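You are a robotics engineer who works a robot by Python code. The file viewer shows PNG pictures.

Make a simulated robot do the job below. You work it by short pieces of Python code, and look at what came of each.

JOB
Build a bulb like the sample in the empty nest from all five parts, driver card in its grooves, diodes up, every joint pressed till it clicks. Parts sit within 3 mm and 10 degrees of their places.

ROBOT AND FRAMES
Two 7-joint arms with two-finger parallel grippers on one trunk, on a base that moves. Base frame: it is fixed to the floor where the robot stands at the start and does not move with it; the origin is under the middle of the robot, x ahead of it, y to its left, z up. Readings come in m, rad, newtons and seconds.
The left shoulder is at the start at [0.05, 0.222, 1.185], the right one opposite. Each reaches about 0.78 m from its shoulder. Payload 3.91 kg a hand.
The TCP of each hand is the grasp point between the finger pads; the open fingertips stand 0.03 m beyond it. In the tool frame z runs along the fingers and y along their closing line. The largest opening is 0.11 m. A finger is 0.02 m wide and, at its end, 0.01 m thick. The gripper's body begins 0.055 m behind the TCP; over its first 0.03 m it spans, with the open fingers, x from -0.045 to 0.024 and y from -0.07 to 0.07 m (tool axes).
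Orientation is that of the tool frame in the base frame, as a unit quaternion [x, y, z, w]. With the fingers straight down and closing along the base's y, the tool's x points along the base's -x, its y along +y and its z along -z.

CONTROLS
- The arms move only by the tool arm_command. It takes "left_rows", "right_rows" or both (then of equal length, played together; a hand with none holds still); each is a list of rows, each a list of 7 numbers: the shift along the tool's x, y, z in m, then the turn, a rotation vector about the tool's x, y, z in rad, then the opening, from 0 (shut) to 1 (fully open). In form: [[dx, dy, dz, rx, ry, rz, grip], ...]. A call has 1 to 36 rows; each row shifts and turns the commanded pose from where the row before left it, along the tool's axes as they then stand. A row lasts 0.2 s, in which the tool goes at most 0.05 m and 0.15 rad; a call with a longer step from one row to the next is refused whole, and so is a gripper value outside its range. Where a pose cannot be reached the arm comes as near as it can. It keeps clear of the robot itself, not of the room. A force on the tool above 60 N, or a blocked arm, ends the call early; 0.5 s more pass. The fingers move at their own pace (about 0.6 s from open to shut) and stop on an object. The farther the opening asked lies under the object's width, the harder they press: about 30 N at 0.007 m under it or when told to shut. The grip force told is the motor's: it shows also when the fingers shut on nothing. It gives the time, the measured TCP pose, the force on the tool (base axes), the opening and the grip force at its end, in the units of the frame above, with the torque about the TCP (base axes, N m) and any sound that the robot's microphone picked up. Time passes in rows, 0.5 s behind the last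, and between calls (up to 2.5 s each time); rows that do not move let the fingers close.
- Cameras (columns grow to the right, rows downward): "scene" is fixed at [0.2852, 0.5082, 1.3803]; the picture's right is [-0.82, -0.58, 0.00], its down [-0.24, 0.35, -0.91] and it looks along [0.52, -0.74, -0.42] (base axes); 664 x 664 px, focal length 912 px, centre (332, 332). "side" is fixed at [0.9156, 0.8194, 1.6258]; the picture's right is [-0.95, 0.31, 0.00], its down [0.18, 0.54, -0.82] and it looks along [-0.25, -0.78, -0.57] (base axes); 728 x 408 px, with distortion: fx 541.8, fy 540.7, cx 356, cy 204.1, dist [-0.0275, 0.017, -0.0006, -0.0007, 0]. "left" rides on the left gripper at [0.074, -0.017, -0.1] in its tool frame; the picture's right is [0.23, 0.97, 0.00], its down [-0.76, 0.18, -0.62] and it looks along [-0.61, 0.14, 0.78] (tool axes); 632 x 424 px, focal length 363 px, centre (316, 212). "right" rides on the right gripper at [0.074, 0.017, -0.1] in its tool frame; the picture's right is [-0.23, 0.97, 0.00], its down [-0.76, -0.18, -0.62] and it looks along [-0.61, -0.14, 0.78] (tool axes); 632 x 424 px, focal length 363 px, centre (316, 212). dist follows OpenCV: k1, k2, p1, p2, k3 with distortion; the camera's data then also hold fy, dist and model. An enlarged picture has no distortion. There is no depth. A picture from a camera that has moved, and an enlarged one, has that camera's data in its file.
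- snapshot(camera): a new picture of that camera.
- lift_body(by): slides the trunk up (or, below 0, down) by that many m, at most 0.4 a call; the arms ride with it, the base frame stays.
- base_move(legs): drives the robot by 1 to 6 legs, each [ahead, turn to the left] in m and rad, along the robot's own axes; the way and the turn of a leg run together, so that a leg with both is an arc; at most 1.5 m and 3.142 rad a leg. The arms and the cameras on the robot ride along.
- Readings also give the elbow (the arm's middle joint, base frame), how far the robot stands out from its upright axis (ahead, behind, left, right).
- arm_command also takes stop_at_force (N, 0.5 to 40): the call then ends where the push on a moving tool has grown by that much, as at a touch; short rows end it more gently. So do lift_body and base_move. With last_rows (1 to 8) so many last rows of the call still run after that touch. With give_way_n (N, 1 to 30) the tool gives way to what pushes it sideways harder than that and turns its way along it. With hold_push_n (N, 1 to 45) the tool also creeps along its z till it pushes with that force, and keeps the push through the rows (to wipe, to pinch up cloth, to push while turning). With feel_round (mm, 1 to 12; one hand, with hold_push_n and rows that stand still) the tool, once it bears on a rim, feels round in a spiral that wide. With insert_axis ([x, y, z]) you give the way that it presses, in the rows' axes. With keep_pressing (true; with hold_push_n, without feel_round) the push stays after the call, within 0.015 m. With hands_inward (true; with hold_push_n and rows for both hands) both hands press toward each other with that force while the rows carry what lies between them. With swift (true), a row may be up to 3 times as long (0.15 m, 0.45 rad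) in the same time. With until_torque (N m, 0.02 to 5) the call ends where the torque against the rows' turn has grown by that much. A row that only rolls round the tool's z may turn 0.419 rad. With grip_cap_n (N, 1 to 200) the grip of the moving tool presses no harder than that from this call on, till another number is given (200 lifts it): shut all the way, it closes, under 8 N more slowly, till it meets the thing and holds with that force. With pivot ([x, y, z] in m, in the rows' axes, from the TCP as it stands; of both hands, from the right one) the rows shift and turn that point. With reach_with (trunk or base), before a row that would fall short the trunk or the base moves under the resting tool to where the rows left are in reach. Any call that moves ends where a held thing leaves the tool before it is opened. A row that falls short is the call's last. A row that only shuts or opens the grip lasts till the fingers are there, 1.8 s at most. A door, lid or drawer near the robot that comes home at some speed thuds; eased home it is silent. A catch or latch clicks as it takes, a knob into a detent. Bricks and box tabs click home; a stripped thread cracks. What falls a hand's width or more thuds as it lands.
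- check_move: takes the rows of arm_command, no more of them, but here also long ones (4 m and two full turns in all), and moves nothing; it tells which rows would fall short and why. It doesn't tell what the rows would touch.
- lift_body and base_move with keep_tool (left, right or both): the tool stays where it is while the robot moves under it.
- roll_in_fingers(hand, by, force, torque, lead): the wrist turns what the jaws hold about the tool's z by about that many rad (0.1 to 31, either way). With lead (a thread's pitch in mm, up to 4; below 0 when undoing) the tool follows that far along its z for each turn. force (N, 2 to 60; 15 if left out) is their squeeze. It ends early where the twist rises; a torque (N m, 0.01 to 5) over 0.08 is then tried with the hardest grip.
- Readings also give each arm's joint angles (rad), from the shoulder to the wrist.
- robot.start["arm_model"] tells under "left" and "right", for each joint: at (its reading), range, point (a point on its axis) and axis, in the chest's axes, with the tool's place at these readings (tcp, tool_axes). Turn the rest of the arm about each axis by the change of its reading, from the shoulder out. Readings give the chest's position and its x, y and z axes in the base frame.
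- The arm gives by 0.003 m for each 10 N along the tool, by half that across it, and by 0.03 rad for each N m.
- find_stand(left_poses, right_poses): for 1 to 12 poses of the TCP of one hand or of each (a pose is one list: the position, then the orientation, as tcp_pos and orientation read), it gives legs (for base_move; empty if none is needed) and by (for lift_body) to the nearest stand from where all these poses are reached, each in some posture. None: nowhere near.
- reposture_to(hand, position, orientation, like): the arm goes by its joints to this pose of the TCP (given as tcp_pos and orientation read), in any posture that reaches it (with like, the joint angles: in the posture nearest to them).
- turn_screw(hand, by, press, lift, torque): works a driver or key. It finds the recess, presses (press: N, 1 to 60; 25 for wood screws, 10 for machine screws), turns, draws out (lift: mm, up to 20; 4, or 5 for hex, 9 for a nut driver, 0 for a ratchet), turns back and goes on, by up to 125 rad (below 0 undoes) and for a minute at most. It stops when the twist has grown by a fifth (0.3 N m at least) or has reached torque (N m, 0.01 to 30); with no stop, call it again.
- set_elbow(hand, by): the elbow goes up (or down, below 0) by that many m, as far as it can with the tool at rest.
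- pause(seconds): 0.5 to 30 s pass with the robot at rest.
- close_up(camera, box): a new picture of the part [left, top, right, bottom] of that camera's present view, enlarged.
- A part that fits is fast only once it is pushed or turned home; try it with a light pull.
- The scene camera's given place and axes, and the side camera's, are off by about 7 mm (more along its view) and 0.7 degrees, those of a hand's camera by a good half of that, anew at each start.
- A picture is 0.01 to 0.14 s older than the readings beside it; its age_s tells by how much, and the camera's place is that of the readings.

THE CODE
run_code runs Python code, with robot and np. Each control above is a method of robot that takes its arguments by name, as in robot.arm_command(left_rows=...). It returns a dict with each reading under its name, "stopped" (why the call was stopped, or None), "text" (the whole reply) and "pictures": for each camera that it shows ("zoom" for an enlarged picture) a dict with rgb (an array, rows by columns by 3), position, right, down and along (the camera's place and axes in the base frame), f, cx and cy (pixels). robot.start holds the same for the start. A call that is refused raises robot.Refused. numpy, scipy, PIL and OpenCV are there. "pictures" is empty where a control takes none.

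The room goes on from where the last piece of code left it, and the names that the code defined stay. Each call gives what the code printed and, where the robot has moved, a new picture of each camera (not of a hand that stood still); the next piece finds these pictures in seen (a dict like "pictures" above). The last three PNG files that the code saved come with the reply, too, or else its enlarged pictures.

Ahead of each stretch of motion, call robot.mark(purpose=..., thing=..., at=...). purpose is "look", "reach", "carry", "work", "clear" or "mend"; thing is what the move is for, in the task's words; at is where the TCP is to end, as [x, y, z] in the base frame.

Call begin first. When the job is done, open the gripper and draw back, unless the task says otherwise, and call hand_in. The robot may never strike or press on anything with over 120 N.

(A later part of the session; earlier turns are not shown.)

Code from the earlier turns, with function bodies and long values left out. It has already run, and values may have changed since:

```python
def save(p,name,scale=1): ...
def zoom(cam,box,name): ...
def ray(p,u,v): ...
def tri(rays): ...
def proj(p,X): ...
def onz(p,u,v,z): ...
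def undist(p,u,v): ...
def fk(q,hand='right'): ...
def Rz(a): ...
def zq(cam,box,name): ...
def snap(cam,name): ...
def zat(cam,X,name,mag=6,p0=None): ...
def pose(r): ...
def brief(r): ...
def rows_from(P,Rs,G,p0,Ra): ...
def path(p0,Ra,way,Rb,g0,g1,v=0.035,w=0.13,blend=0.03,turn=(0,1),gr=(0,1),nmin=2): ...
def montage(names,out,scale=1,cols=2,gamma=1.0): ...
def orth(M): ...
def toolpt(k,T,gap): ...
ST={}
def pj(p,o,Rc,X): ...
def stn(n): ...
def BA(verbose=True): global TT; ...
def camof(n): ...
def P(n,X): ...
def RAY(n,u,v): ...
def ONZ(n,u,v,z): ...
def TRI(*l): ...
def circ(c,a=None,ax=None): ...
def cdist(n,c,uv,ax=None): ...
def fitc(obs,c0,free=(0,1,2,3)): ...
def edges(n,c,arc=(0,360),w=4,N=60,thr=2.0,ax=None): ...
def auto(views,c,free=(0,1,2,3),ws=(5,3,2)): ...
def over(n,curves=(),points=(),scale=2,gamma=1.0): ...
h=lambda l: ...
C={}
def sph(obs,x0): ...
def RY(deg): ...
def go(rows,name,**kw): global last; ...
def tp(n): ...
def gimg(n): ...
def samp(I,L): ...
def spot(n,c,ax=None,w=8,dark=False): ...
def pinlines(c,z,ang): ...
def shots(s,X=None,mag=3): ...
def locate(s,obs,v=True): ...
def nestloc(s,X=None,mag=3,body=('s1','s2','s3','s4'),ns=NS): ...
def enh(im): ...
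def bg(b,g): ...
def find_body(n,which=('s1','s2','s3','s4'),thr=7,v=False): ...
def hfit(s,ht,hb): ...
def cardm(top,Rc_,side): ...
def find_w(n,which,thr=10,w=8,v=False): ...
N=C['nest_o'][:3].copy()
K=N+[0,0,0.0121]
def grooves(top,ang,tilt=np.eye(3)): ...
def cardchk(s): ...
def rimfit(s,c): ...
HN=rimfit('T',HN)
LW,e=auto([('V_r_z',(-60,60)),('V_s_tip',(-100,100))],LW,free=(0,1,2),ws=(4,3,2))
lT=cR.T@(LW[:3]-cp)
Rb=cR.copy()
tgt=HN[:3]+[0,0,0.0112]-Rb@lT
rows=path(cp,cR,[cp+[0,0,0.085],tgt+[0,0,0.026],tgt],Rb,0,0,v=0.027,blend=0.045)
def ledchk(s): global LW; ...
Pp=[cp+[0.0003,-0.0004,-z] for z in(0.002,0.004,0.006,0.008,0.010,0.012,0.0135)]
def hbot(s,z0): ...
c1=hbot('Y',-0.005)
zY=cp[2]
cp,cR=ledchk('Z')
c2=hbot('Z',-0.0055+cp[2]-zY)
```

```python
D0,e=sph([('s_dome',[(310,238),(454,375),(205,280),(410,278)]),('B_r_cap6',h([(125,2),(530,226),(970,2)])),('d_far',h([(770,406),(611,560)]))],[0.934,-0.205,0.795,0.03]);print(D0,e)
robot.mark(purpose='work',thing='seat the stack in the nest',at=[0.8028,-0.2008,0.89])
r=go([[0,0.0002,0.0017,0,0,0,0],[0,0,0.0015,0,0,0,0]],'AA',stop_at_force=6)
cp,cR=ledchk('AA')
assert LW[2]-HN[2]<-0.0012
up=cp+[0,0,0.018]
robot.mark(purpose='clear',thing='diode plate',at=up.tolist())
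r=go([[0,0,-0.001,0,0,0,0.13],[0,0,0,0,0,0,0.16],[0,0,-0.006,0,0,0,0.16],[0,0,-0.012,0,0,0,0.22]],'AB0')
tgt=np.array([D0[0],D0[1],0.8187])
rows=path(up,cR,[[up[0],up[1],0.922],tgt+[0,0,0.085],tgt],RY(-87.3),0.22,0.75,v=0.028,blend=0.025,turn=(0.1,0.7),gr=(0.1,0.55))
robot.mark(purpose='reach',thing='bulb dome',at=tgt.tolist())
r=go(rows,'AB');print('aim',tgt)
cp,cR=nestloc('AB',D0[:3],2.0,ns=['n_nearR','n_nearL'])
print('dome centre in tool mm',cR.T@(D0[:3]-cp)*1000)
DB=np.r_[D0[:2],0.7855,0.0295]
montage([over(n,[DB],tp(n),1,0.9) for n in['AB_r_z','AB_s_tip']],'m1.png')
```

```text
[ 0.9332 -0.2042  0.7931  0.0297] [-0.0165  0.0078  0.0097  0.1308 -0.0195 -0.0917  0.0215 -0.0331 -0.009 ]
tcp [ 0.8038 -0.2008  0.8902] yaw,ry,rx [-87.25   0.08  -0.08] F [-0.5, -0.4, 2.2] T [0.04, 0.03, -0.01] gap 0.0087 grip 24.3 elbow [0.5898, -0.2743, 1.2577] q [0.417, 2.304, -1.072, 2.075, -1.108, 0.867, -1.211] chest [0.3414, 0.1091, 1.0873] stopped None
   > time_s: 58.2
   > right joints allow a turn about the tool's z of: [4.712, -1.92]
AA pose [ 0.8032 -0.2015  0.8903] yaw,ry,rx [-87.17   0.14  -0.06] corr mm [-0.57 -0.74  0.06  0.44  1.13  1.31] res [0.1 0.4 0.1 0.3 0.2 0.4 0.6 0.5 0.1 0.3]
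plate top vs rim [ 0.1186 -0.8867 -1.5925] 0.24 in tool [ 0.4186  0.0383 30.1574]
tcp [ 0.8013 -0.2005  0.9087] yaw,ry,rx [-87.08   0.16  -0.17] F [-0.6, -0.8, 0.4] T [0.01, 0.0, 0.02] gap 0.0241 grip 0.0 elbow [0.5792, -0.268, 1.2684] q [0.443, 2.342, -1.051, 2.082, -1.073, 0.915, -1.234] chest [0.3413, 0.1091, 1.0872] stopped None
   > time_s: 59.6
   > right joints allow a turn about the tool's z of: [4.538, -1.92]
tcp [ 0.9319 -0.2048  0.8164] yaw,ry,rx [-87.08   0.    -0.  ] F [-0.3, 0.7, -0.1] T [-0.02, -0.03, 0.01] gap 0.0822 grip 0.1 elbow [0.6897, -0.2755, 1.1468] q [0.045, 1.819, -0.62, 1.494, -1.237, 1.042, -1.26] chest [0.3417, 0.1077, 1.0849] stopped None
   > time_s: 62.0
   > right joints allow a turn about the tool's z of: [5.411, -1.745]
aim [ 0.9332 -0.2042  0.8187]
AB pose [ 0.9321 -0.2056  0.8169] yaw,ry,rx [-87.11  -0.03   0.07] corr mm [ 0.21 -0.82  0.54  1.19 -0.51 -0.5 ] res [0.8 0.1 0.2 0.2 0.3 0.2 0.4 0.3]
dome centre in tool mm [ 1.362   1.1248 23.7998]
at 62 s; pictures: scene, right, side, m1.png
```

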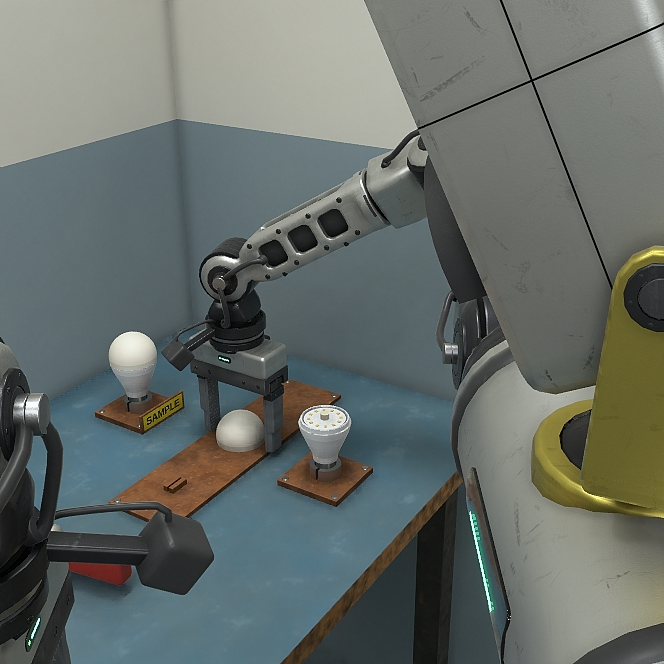

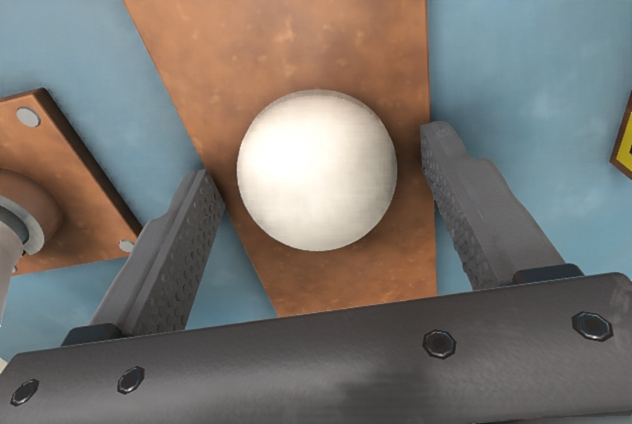

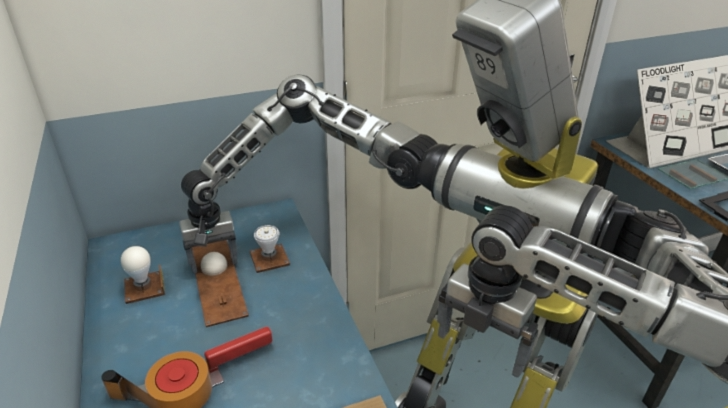

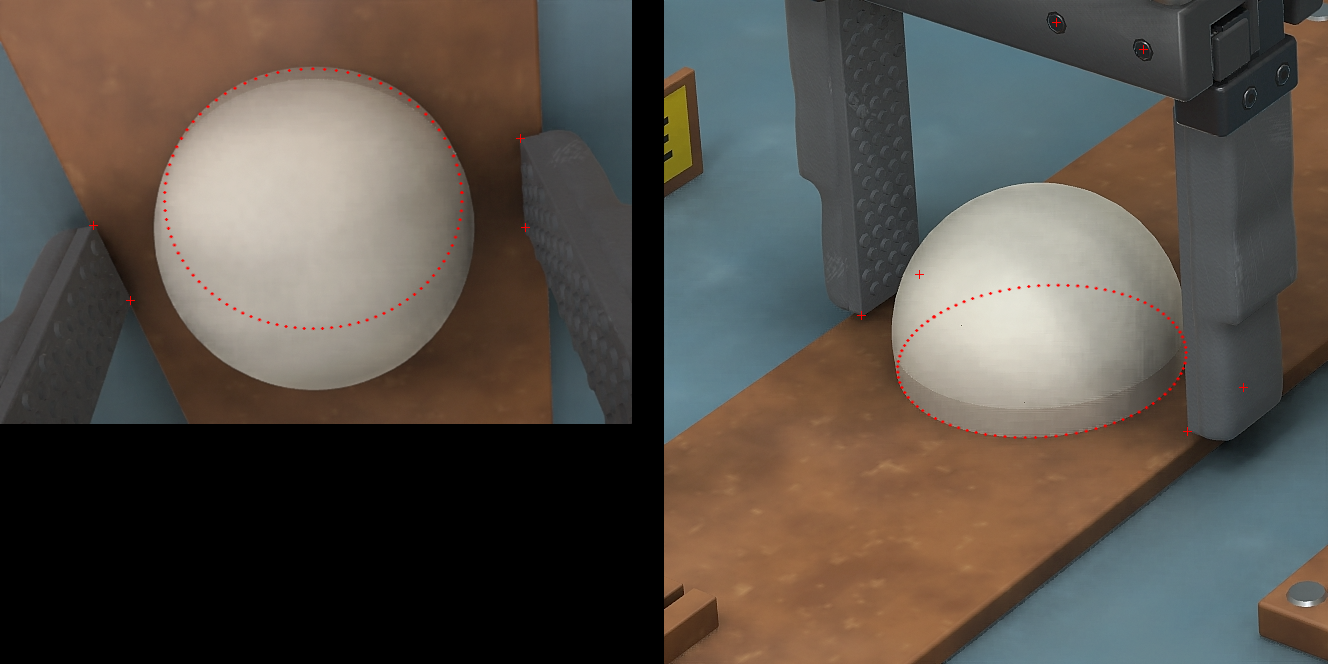

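```python
zat('scene',K+[0,0,0.03],'AB_s_h',6);zat('side',K+[0,0,0.03],'AB_d_h',6)
LW,e=auto([('AB_s_h',(60,300)),('AB_d_h',(50,310))],np.r_[K+[0,0,0.0463],0.0236],free=(0,1,2),ws=(3,2,2));print('plate top vs K',(LW[:3]-K)*1000,e)
robot.mark(purpose='reach',thing='bulb dome',at=[float(D0[0]),float(D0[1]),0.8172])
r=go([[0.001,0.0008,-0.0003,0,0,0,0.62],[0,0,0,0,0,0,0],[0,0,0,0,0,0,0]],'AC',grip_cap_n=20)
cp,cR=nestloc('AC',D0[:3],2.0,ns=['n_nearL'])
DB,e=auto([('AC_r_z',(-40,40)),('AC_s_tip',(-85,40))],DB,free=(0,1,3),ws=(4,3,2));dT=cR.T@(DB[:3]-cp);print(DB,e,'in tool',dT*1000)
montage([over(n,[DB],[],1,0.9) for n in['AC_r_z','AC_s_tip']]+[over(n,[LW],[],1) for n in['AB_s_h','AB_d_h']],'m1.png')
```

```text
plate top vs K [ 0.1422 -0.17   46.523 ] 0.24
tcp [ 0.9329 -0.2036  0.8182] yaw,ry,rx [-87.08   0.    -0.  ] F [-0.2, 0.3, 0.1] T [0.02, -0.04, 0.0] gap 0.0592 grip 17.4 elbow [0.6897, -0.2755, 1.1468] q [0.044, 1.817, -0.609, 1.492, -1.241, 1.049, -1.257] chest [0.3417, 0.1077, 1.0849] stopped None
   > time_s: 63.3
   > right joints allow a turn about the tool's z of: [5.411, -1.745]
AC pose [ 0.933  -0.2042  0.8187] yaw,ry,rx [-87.15  -0.05   0.06] corr mm [ 0.14 -0.58  0.47  1.12 -0.91 -1.15] res [1.9 0.4 0.4 0.3 0.2 0.8 0.4 0.4]
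[ 0.9331 -0.2039  0.7855  0.0294] 0.49 in tool [ 0.2472  0.0779 33.1737]
at 63 s; pictures: scene, right, side, m1.png
```

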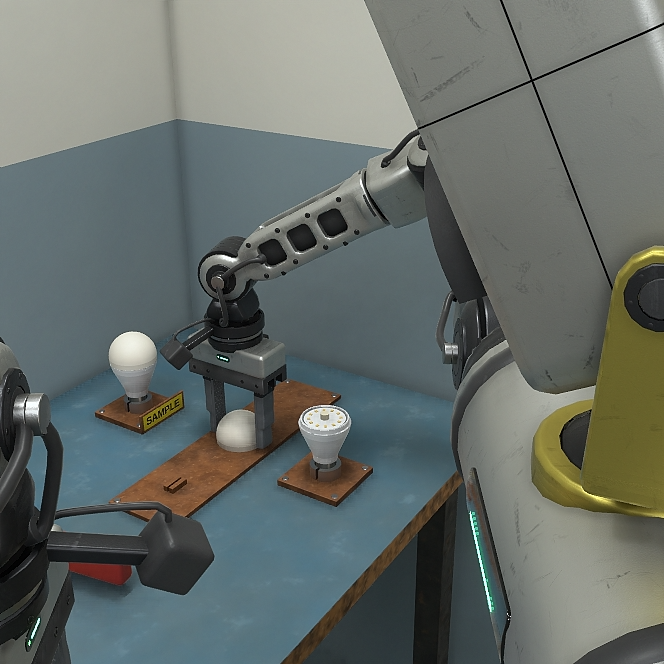

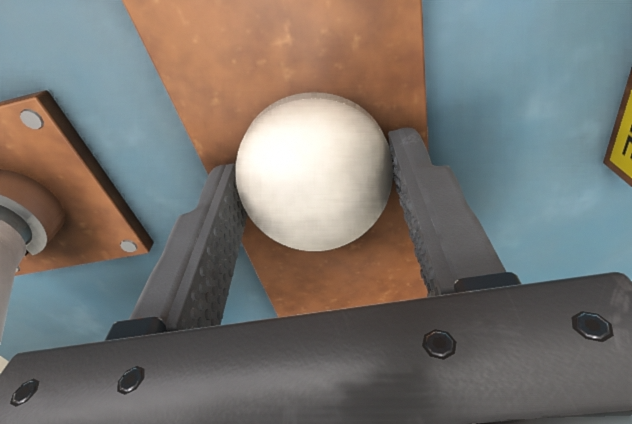

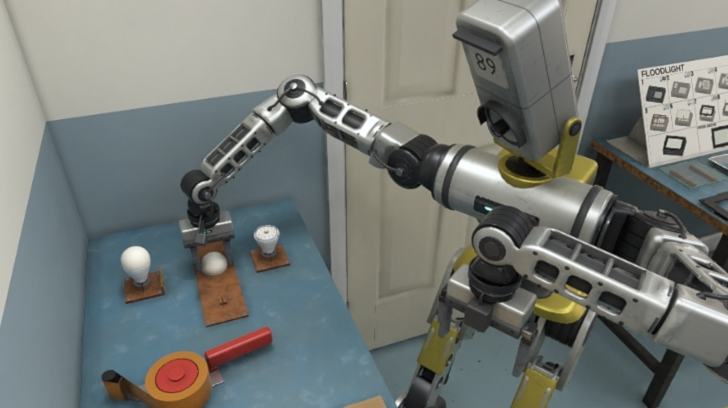

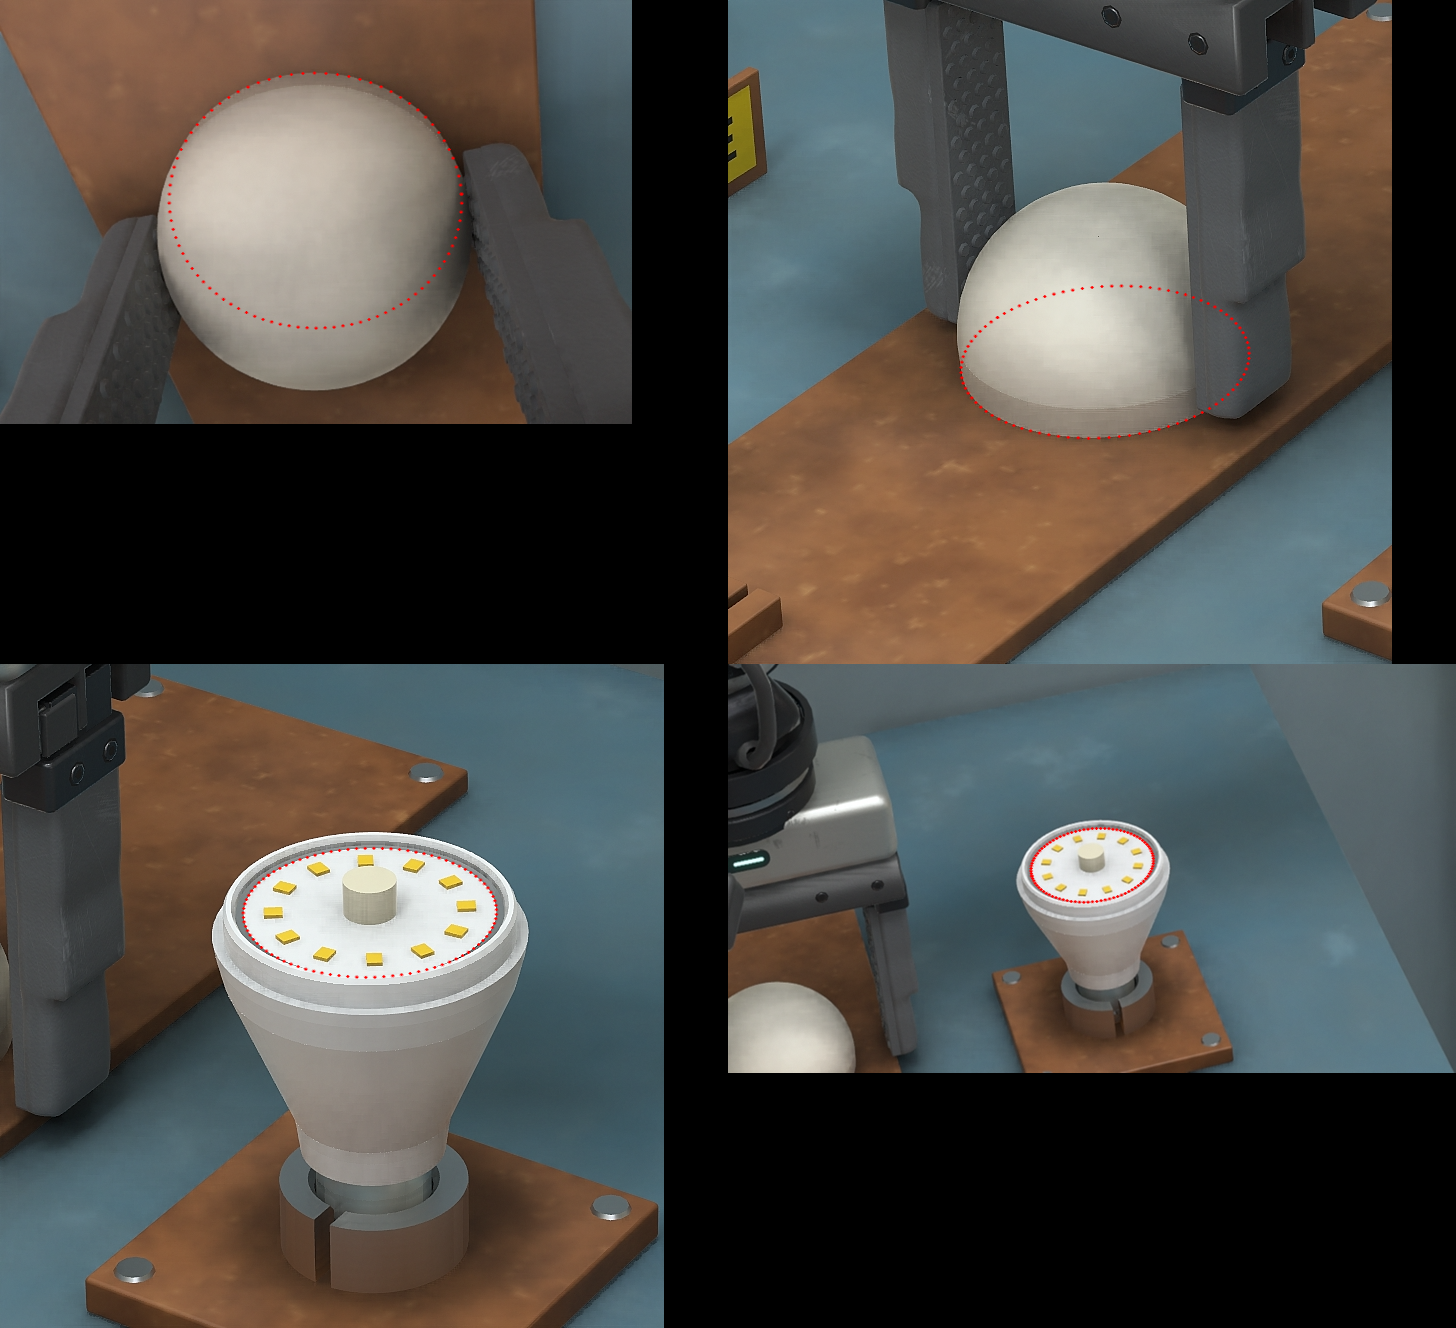

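```python
HN[:2]=LW[:2]
cp,cR=ST['AC'];Rb=cR.copy()
tgt=HN[:3]+[0,0,0.004]-Rb@dT
rows=path(cp,cR,[[cp[0],cp[1],0.921],tgt+[0,0,0.026],tgt],Rb,0,0,v=0.022,blend=0.04)
robot.mark(purpose='carry',thing='bulb dome',at=(tgt-[0,0,0.006]).tolist())
r=go(rows,'AD');print('aim',tgt)
def domechk(s):
    global DB,dax
    cp,cR=nestloc(s,HN[:3]+[0,0,0.0],2.0,ns=['n_nearR','n_nearL','t_farL','t_farR'])
    zat('side',HN[:3],s+'_d_z',6)
    DB=np.r_[cp+cR@dT,0.0294];print('dome bottom vs rim (from grip)',(DB-HN)[:3]*1000)
    montage([over(n,[DB,HN+[0,0,-0.0058,0.0035]],[],1,0.9) for n in[s+'_r_z',s+'_s_tip']],'m1.png')
    return cp,cR
cp,cR=domechk('AD')
```

```text
tcp [ 0.8022 -0.1984  0.8998] yaw,ry,rx [-87.08   0.    -0.  ] F [-0.4, -0.6, 0.2] T [0.0, 0.03, 0.01] gap 0.0592 grip 17.6 elbow [0.5812, -0.2769, 1.2604] q [0.445, 2.323, -1.059, 2.086, -1.101, 0.901, -1.21] chest [0.3417, 0.1077, 1.0849] stopped None
   > time_s: 66.4
   > right joints allow a turn about the tool's z of: [4.712, -1.92]
aim [ 0.8028 -0.2009  0.8989]
AD pose [ 0.8019 -0.1995  0.8991] yaw,ry,rx [-87.21  -0.03  -0.07] corr mm [-0.32 -1.15 -0.74 -1.3  -0.45 -2.22] res [0.4 0.3 0.3 0.2 0.1 0.5 0.7 0.1 0.2]
dome bottom vs rim (from grip) [-0.9553  1.3113  4.1958]
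at 66 s; pictures: scene, right, side, m1.png
```

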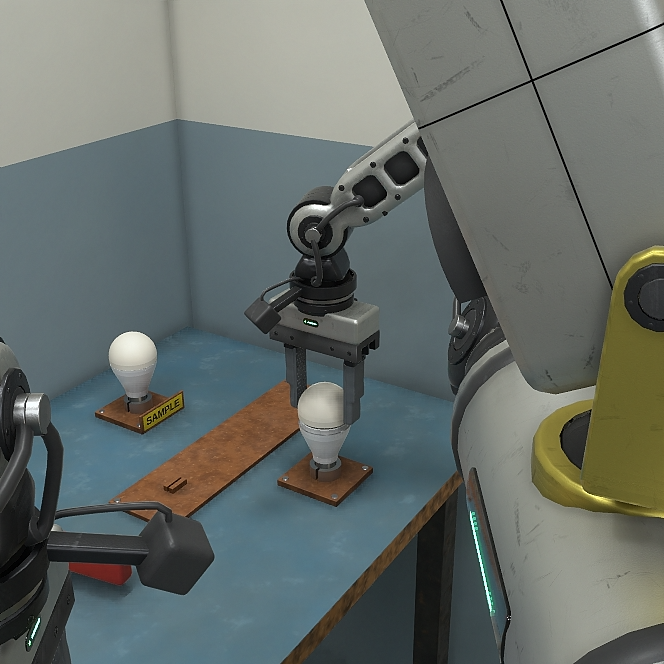

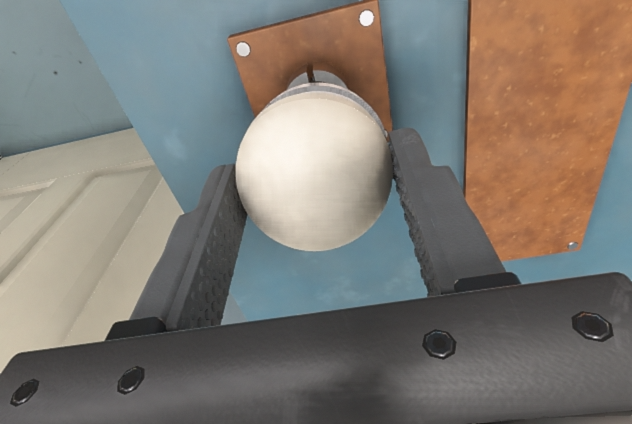

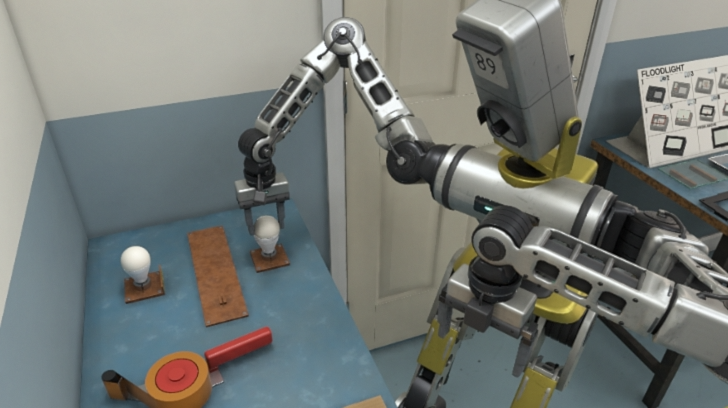

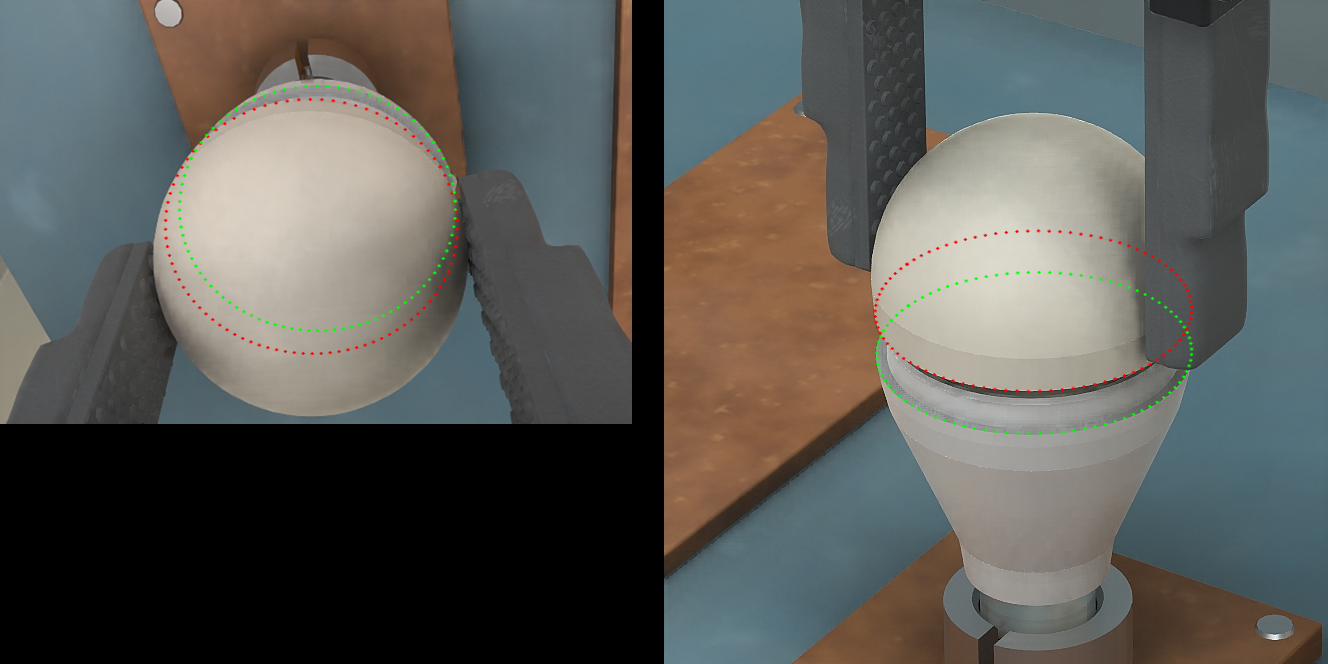

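```python
cp,cR=ST['AD']
Pp=[cp+[0.0005,-0.0011,-z] for z in(0.0015,0.003,0.0045,0.006,0.0075,0.009)]
r=go(rows_from(Pp,[cR]*len(Pp),[0]*len(Pp),cp,cR),'AE',stop_at_force=4)
cp,cR=domechk('AE')
```

```text
tcp [ 0.8036 -0.2001  0.8901] yaw,ry,rx [-87.08  -0.08  -0.08] F [0.1, 0.0, 0.0] T [0.01, 0.0, 0.0] gap 0.0592 grip 17.4 elbow [0.5897, -0.2737, 1.2583] q [0.431, 2.302, -1.07, 2.082, -1.121, 0.878, -1.197] chest [0.3416, 0.1077, 1.0849] stopped None
   > time_s: 68.1
   > right joints allow a turn about the tool's z of: [4.712, -1.92]
AE pose [ 0.8031 -0.1997  0.8909] yaw,ry,rx [-87.22  -0.05  -0.09] corr mm [-0.47  0.42  0.79 -0.16  0.5  -2.37] res [0.1 0.2 0.2 0.2 0.1 0.4 0.2 0.5 0.3 0.2]
dome bottom vs rim (from grip) [ 0.3161  1.1691 -3.9764]
at 68 s; pictures: scene, right, side, m1.png
```

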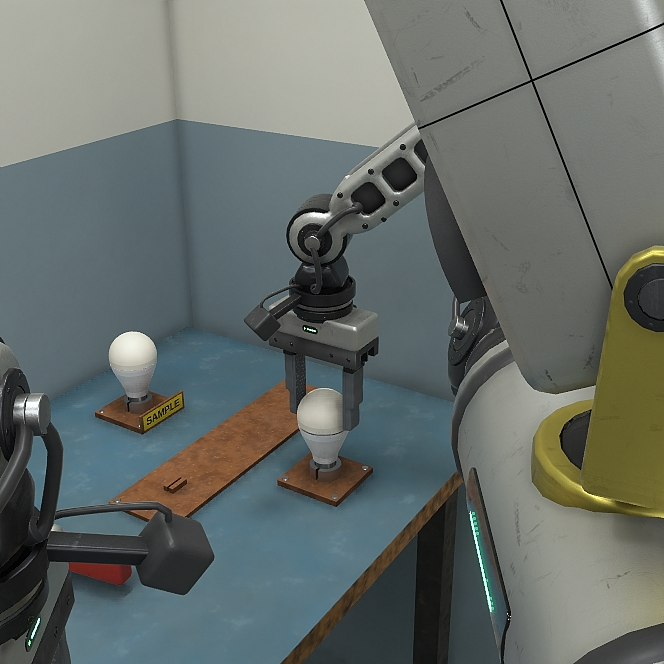

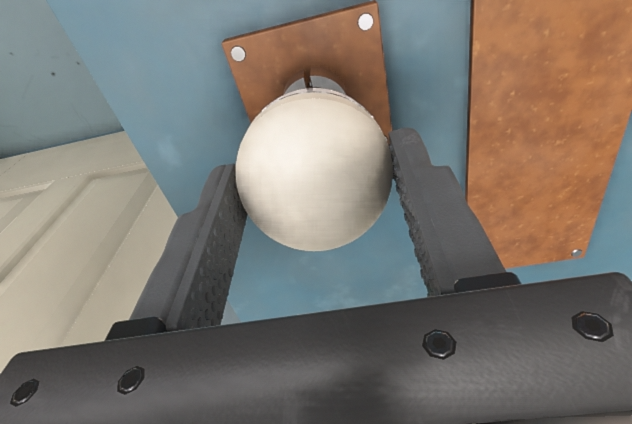

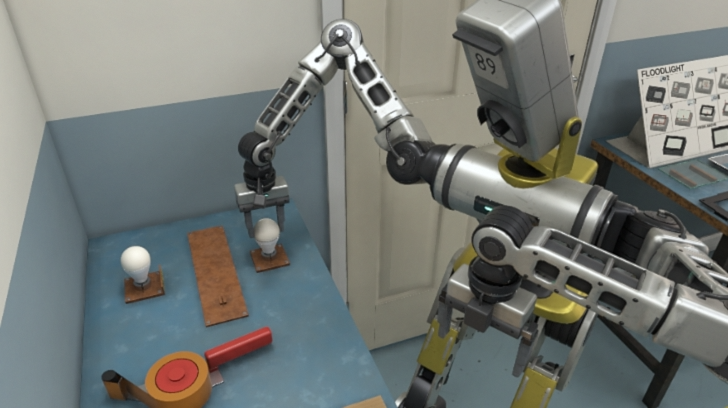

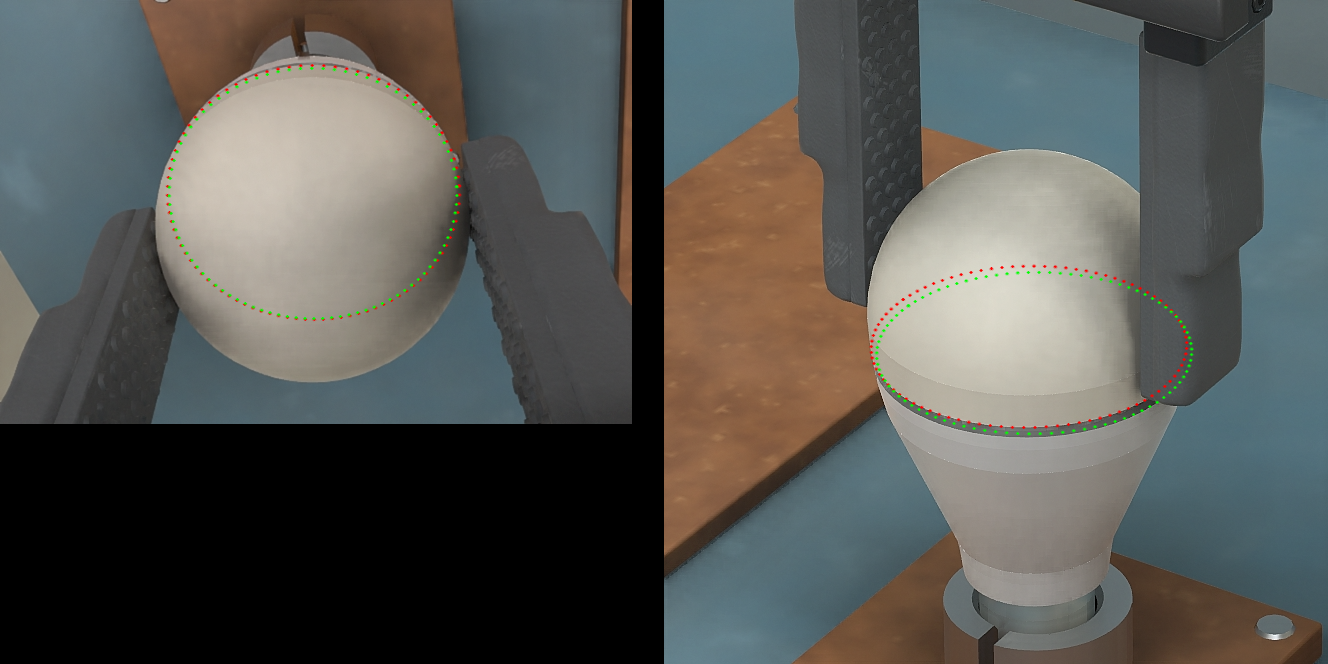

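```python
robot.mark(purpose='work',thing='press the dome onto the housing',at=(ST['AE'][0]+[-0.0004,-0.0008,-0.002]).tolist())
r=go([[-0.0004,-0.0003,0.0012,0,0,0,0]]*2+[[0,-0.0002,0.0015,0,0,0,0]]*4,'AF',stop_at_force=18)
cp,cR=domechk('AF')
c1=hbot('AF',-0.005)
```

```text
tcp [ 0.8031 -0.2016  0.8879] yaw,ry,rx [-87.16  -0.41  -0.07] F [-0.4, 0.5, 11.2] T [0.03, 0.02, -0.01] gap 0.0592 grip 17.7 elbow [0.5878, -0.2755, 1.2559] q [0.429, 2.297, -1.079, 2.079, -1.129, 0.866, -1.197] chest [0.3421, 0.1099, 1.0855] stopped None
   > time_s: 69.6
   > right joints allow a turn about the tool's z of: [4.887, -1.92]
   > heard: snap
AF pose [ 0.803  -0.2008  0.8879] yaw,ry,rx [-87.23  -0.36  -0.17] corr mm [-0.06  0.79 -0.04 -1.79  0.9  -1.18] res [0.5 0.1 0.2 0.2 0.1 0.5 0.3 0.3 0.2 0.1]
dome bottom vs rim (from grip) [ 0.4016 -0.0135 -7.0066]
housing bottom [ 0.1047  0.0193 -5.3322] 0.25
at 70 s; pictures: scene, side, m1.png
```

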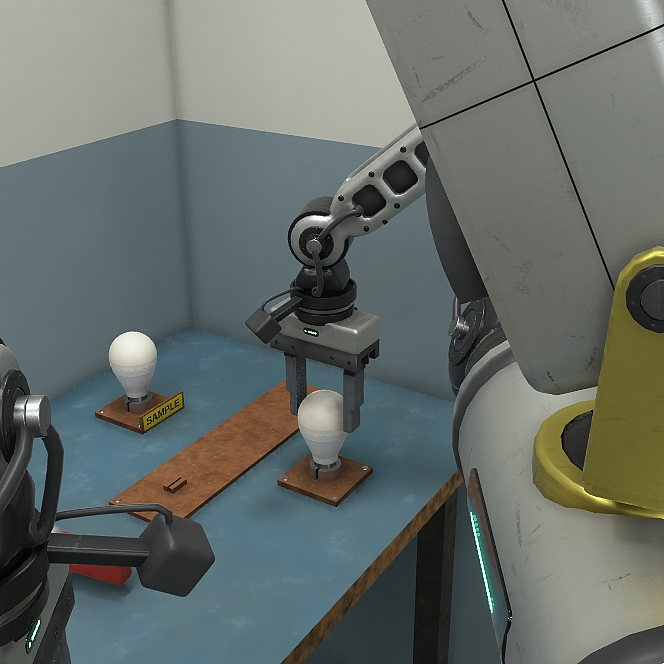

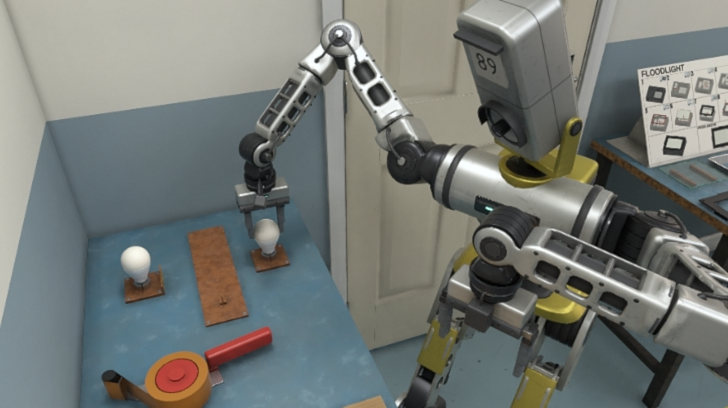

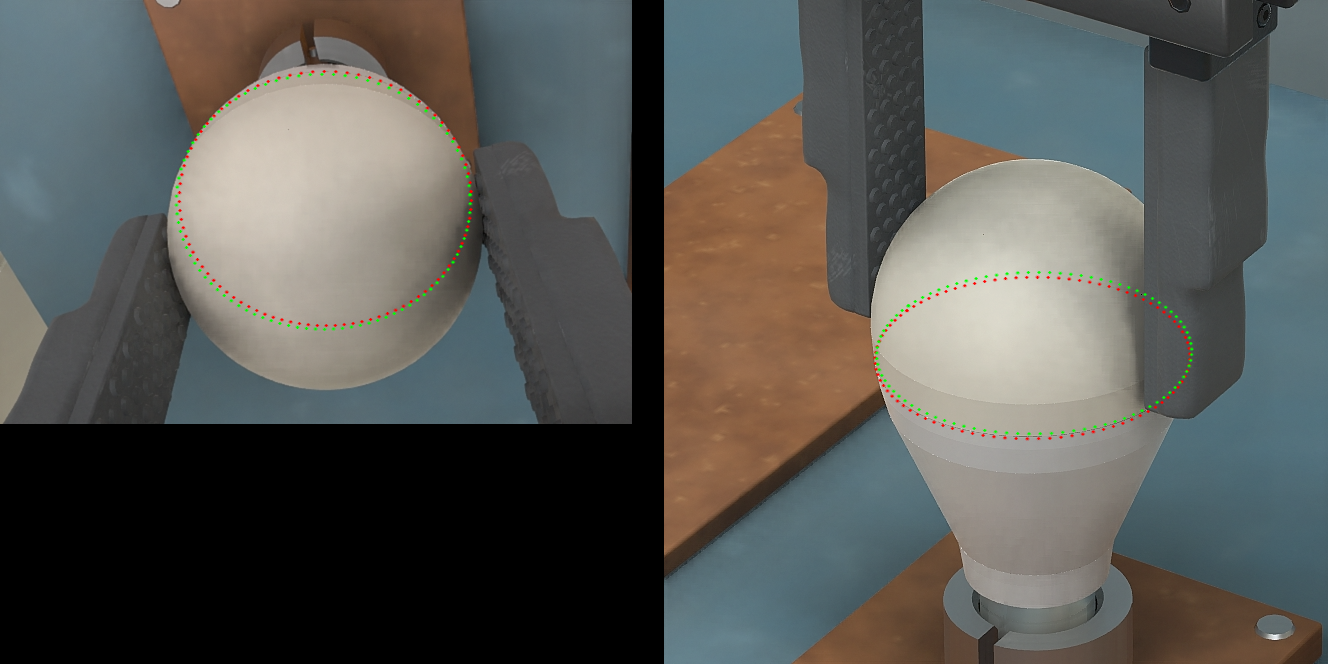

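```python
zat('right',N+[0,0.012,-0.004],'AF_r_pin',6)
zY=ST['AF'][0][2]
robot.mark(purpose='work',thing='light pull on the dome to check its joint',at=(ST['AF'][0]+[0,0,0.0035]).tolist())
r=go([[0,0.0002,-0.003,0,0,0,0]]*3,'AG')
cp,cR=domechk('AG')
c2=hbot('AG',-0.0058+cp[2]-zY)
zat('right',N+[0,0.012,-0.004],'AG_r_pin',6)
montage([over('AF_s_hb',[c1],[],1),over('AG_s_hb',[c1,c2],[],1)]+[over(n,[pinlines(N,N[2]-0.008,92.7)],[],1,0.8) for n in['AF_r_pin','AG_r_pin']],'m1.png')
```

```text
tcp [ 0.8034 -0.2006  0.8901] yaw,ry,rx [-87.25   0.16  -0.  ] F [0.0, -0.3, -1.1] T [0.0, -0.03, 0.06] gap 0.059 grip 17.8 elbow [0.5919, -0.276, 1.2538] q [0.435, 2.302, -1.073, 2.079, -1.117, 0.88, -1.204] chest [0.342, 0.1069, 1.0848] stopped None
   > time_s: 70.6
   > right joints allow a turn about the tool's z of: [4.712, -1.92]
AG pose [ 0.8034 -0.2011  0.8901] yaw,ry,rx [-87.23  -0.04  -0.04] corr mm [-0.03 -0.46  0.05 -0.68 -3.57  0.27] res [0.3 0.3 0.3 0.3 0.3 0.3 0.6 0.2 0.3]
dome bottom vs rim (from grip) [ 0.5481 -0.1795 -4.7192]
housing bottom [-0.2135  0.0603 -2.725 ] 0.24
at 71 s; pictures: scene, side, m1.png
```

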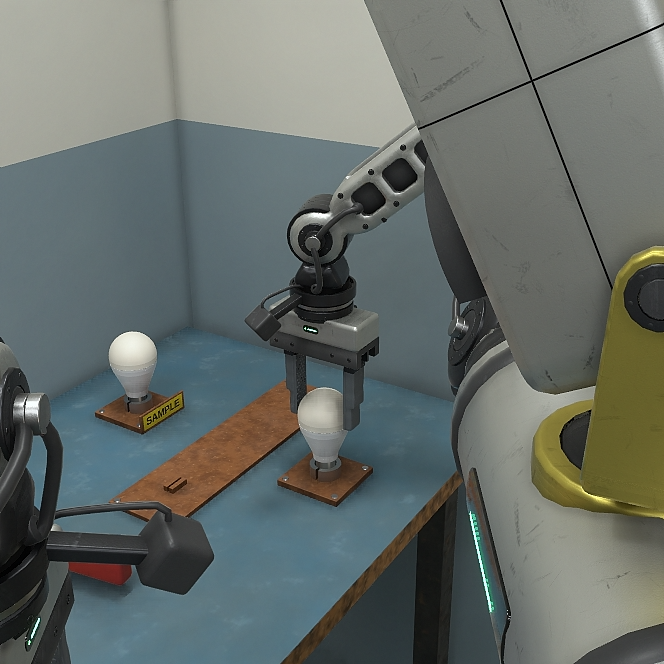

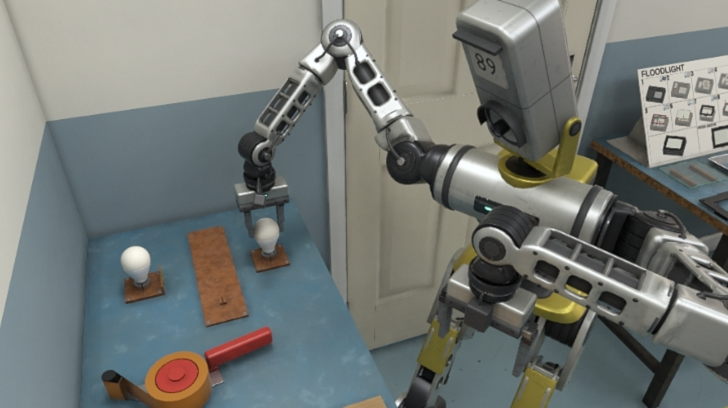

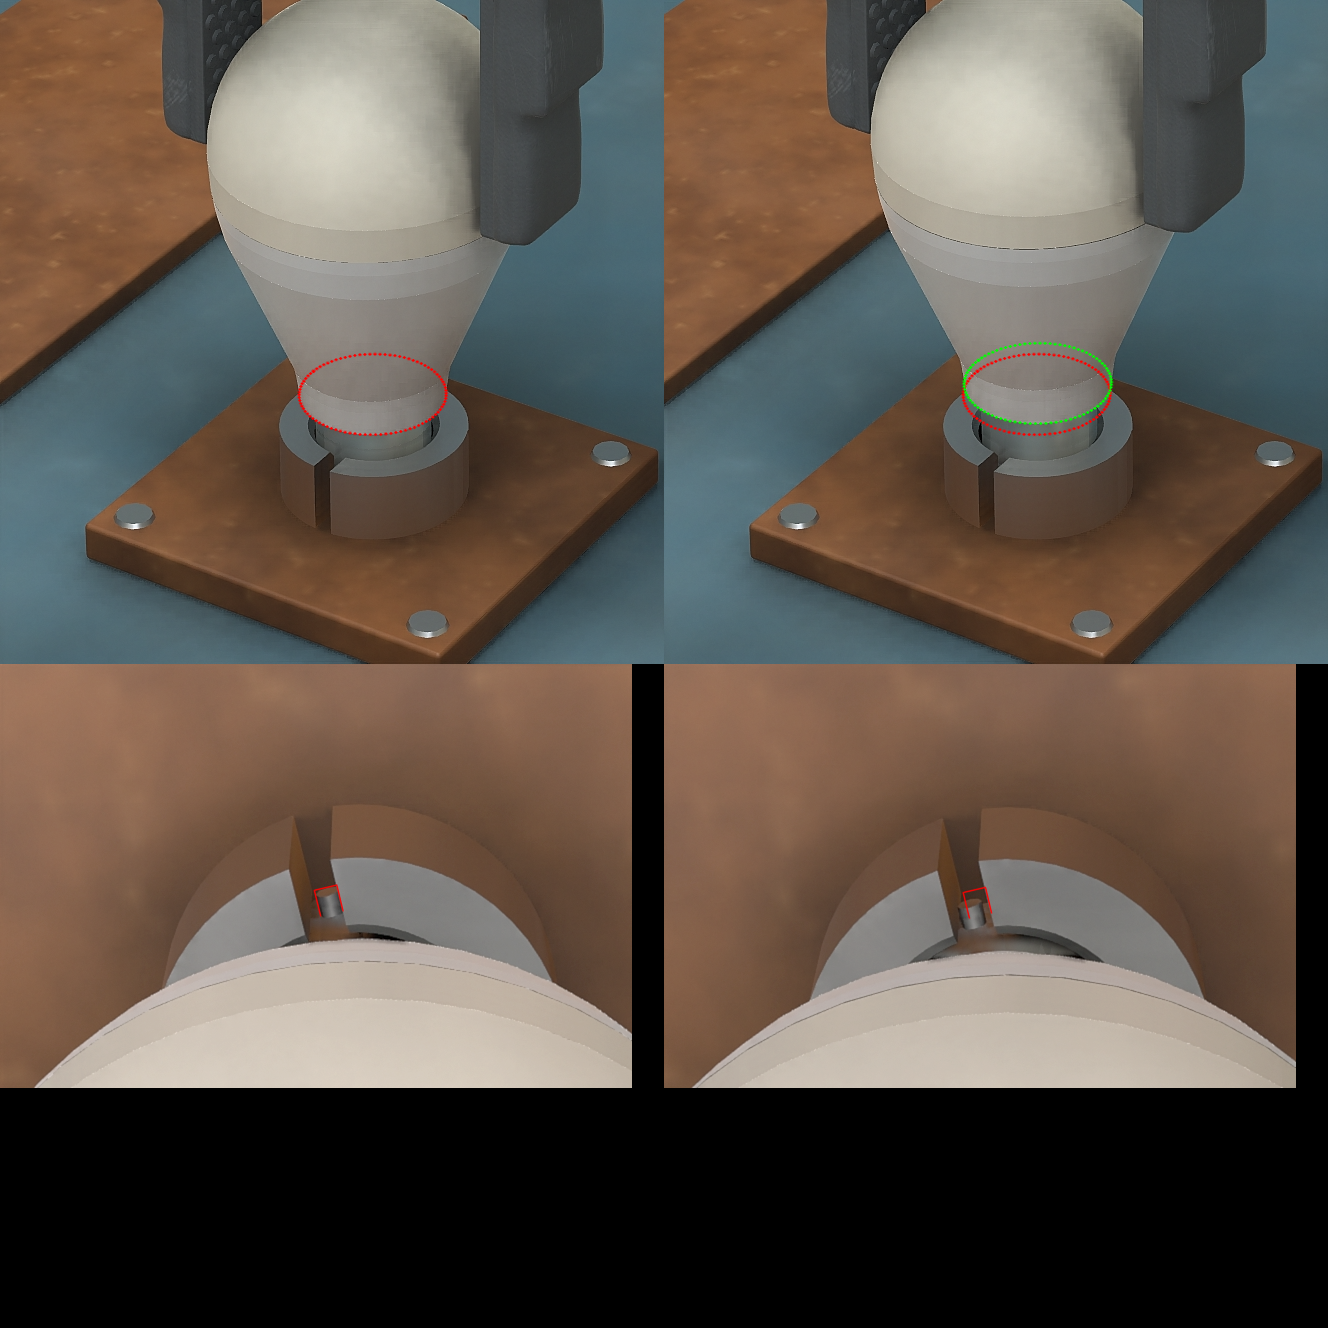

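```python
robot.mark(purpose='work',thing='seat the finished bulb in the nest',at=[0.8029,-0.2009,0.888])
r=go([[0.0001,-0.0004,0.002,0,0,0,0],[0,0,0.0018,0,0,0,0]],'AH',stop_at_force=6)
c1=hbot('AH',-0.005)
assert c1[2]-K[2]<-0.0044
cp,cR=pose(r);tgt=cp+[-0.015,0.05,0.125]
rows=[[0,0,-0.0007,0,0,0,0.62],[0,0,0,0,0,0,0.72]]+path(cp,cR,[cp+[0,0,0.075],tgt],cR,0.76,1,v=0.028,gr=(0,0.4))
print(robot.check_move(right_rows=rows)['text'])
robot.mark(purpose='clear',thing='finished bulb',at=tgt.tolist())
r=go(rows,'AI')
def measure(tag,c0):
    s,d='AI_s_'+tag,'AI_d_'+tag
    zat('scene',c0[:3]+[0,0,0.035],s,5.5);zat('side',c0[:3]+[0,0,0.035],d,6)
    ring,e=auto([(s,(-100,100)),(d,(-100,100))],c0,free=(0,1,2),ws=(4,3,2))
    hb_,e=auto([(s,(-88,88)),(d,(-88,88))],np.r_[ring[:3]+[0,0,0.007],0.014],free=(0,1,2),ws=(4,3,2))
    x=np.r_[ring[:3]+[0,0,0.0612],0.0299]
    for w in(6,3):
        obs=[]
        for n in(s,d):
            o,Rc=camof(n);z=(x[:3]-o)/np.linalg.norm(x[:3]-o);u=np.array([0,0,1.])-z*z[2];u/=np.linalg.norm(u)
            a0=np.degrees(np.arctan2(o[1]-x[1],o[0]-x[0]))
            obs.append((n,edges(n,x,(-80-a0,80-a0),w,30,ax=np.stack([u,np.cross(z,u),z],1))))
        x,e=sph(obs,x)
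    print(tag,'ring',ring[:3],'housing bottom mm',np.round((hb_-ring)[:3]*1000,1),'dome centre mm',np.round((x-ring)[:3]*1000,1),'top mm',round((x[2]+x[3]-ring[2])*1000,1),'rms',round(float(np.std(e)),2))
measure('built',C['nest_o']);measure('sample',C['sr']+[-0.0004,0.0003,0,0])
montage(['AI_s_sample','AI_s_built','AI_d_sample','AI_d_built'],'m1.png')
```

```text
tcp [ 0.8033 -0.2022  0.8878] yaw,ry,rx [-87.25   0.    -0.  ] F [-0.1, -0.4, 2.0] T [-0.01, -0.01, -0.01] gap 0.059 grip 17.9 elbow [0.588, -0.2761, 1.2548] q [0.429, 2.297, -1.077, 2.079, -1.124, 0.873, -1.199] chest [0.3418, 0.107, 1.085] stopped None
   > time_s: 71.3
   > right joints allow a turn about the tool's z of: [4.712, -1.92]
housing bottom [-0.1626  0.0568 -4.7025] 0.26
every row is in reach
tcp [ 0.789  -0.1496  1.0139] yaw,ry,rx [-87.32   0.08  -0.08] F [-0.2, -0.8, 1.3] T [0.02, 0.0, -0.01] gap 0.1099 grip 0.1 elbow [0.5413, -0.2951, 1.2467] q [0.707, 2.347, -0.738, 2.135, -1.025, 1.384, -1.023] chest [0.3416, 0.109, 1.0853] stopped None
   > time_s: 74.1
   > right joints allow a turn about the tool's z of: [4.189, -2.094]
built ring [ 0.8026 -0.2003  0.8018] housing bottom mm [-0.3 -0.2  7. ] dome centre mm [-0.2 -0.2 61.1] top mm 91.2 rms 0.05
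sample ring [ 1.0929 -0.1861  0.8016] housing bottom mm [ 0. -0.  7.] dome centre mm [ 0.   0.  61.3] top mm 91.3 rms 0.07
at 74 s; pictures: scene, right, side, m1.png
```

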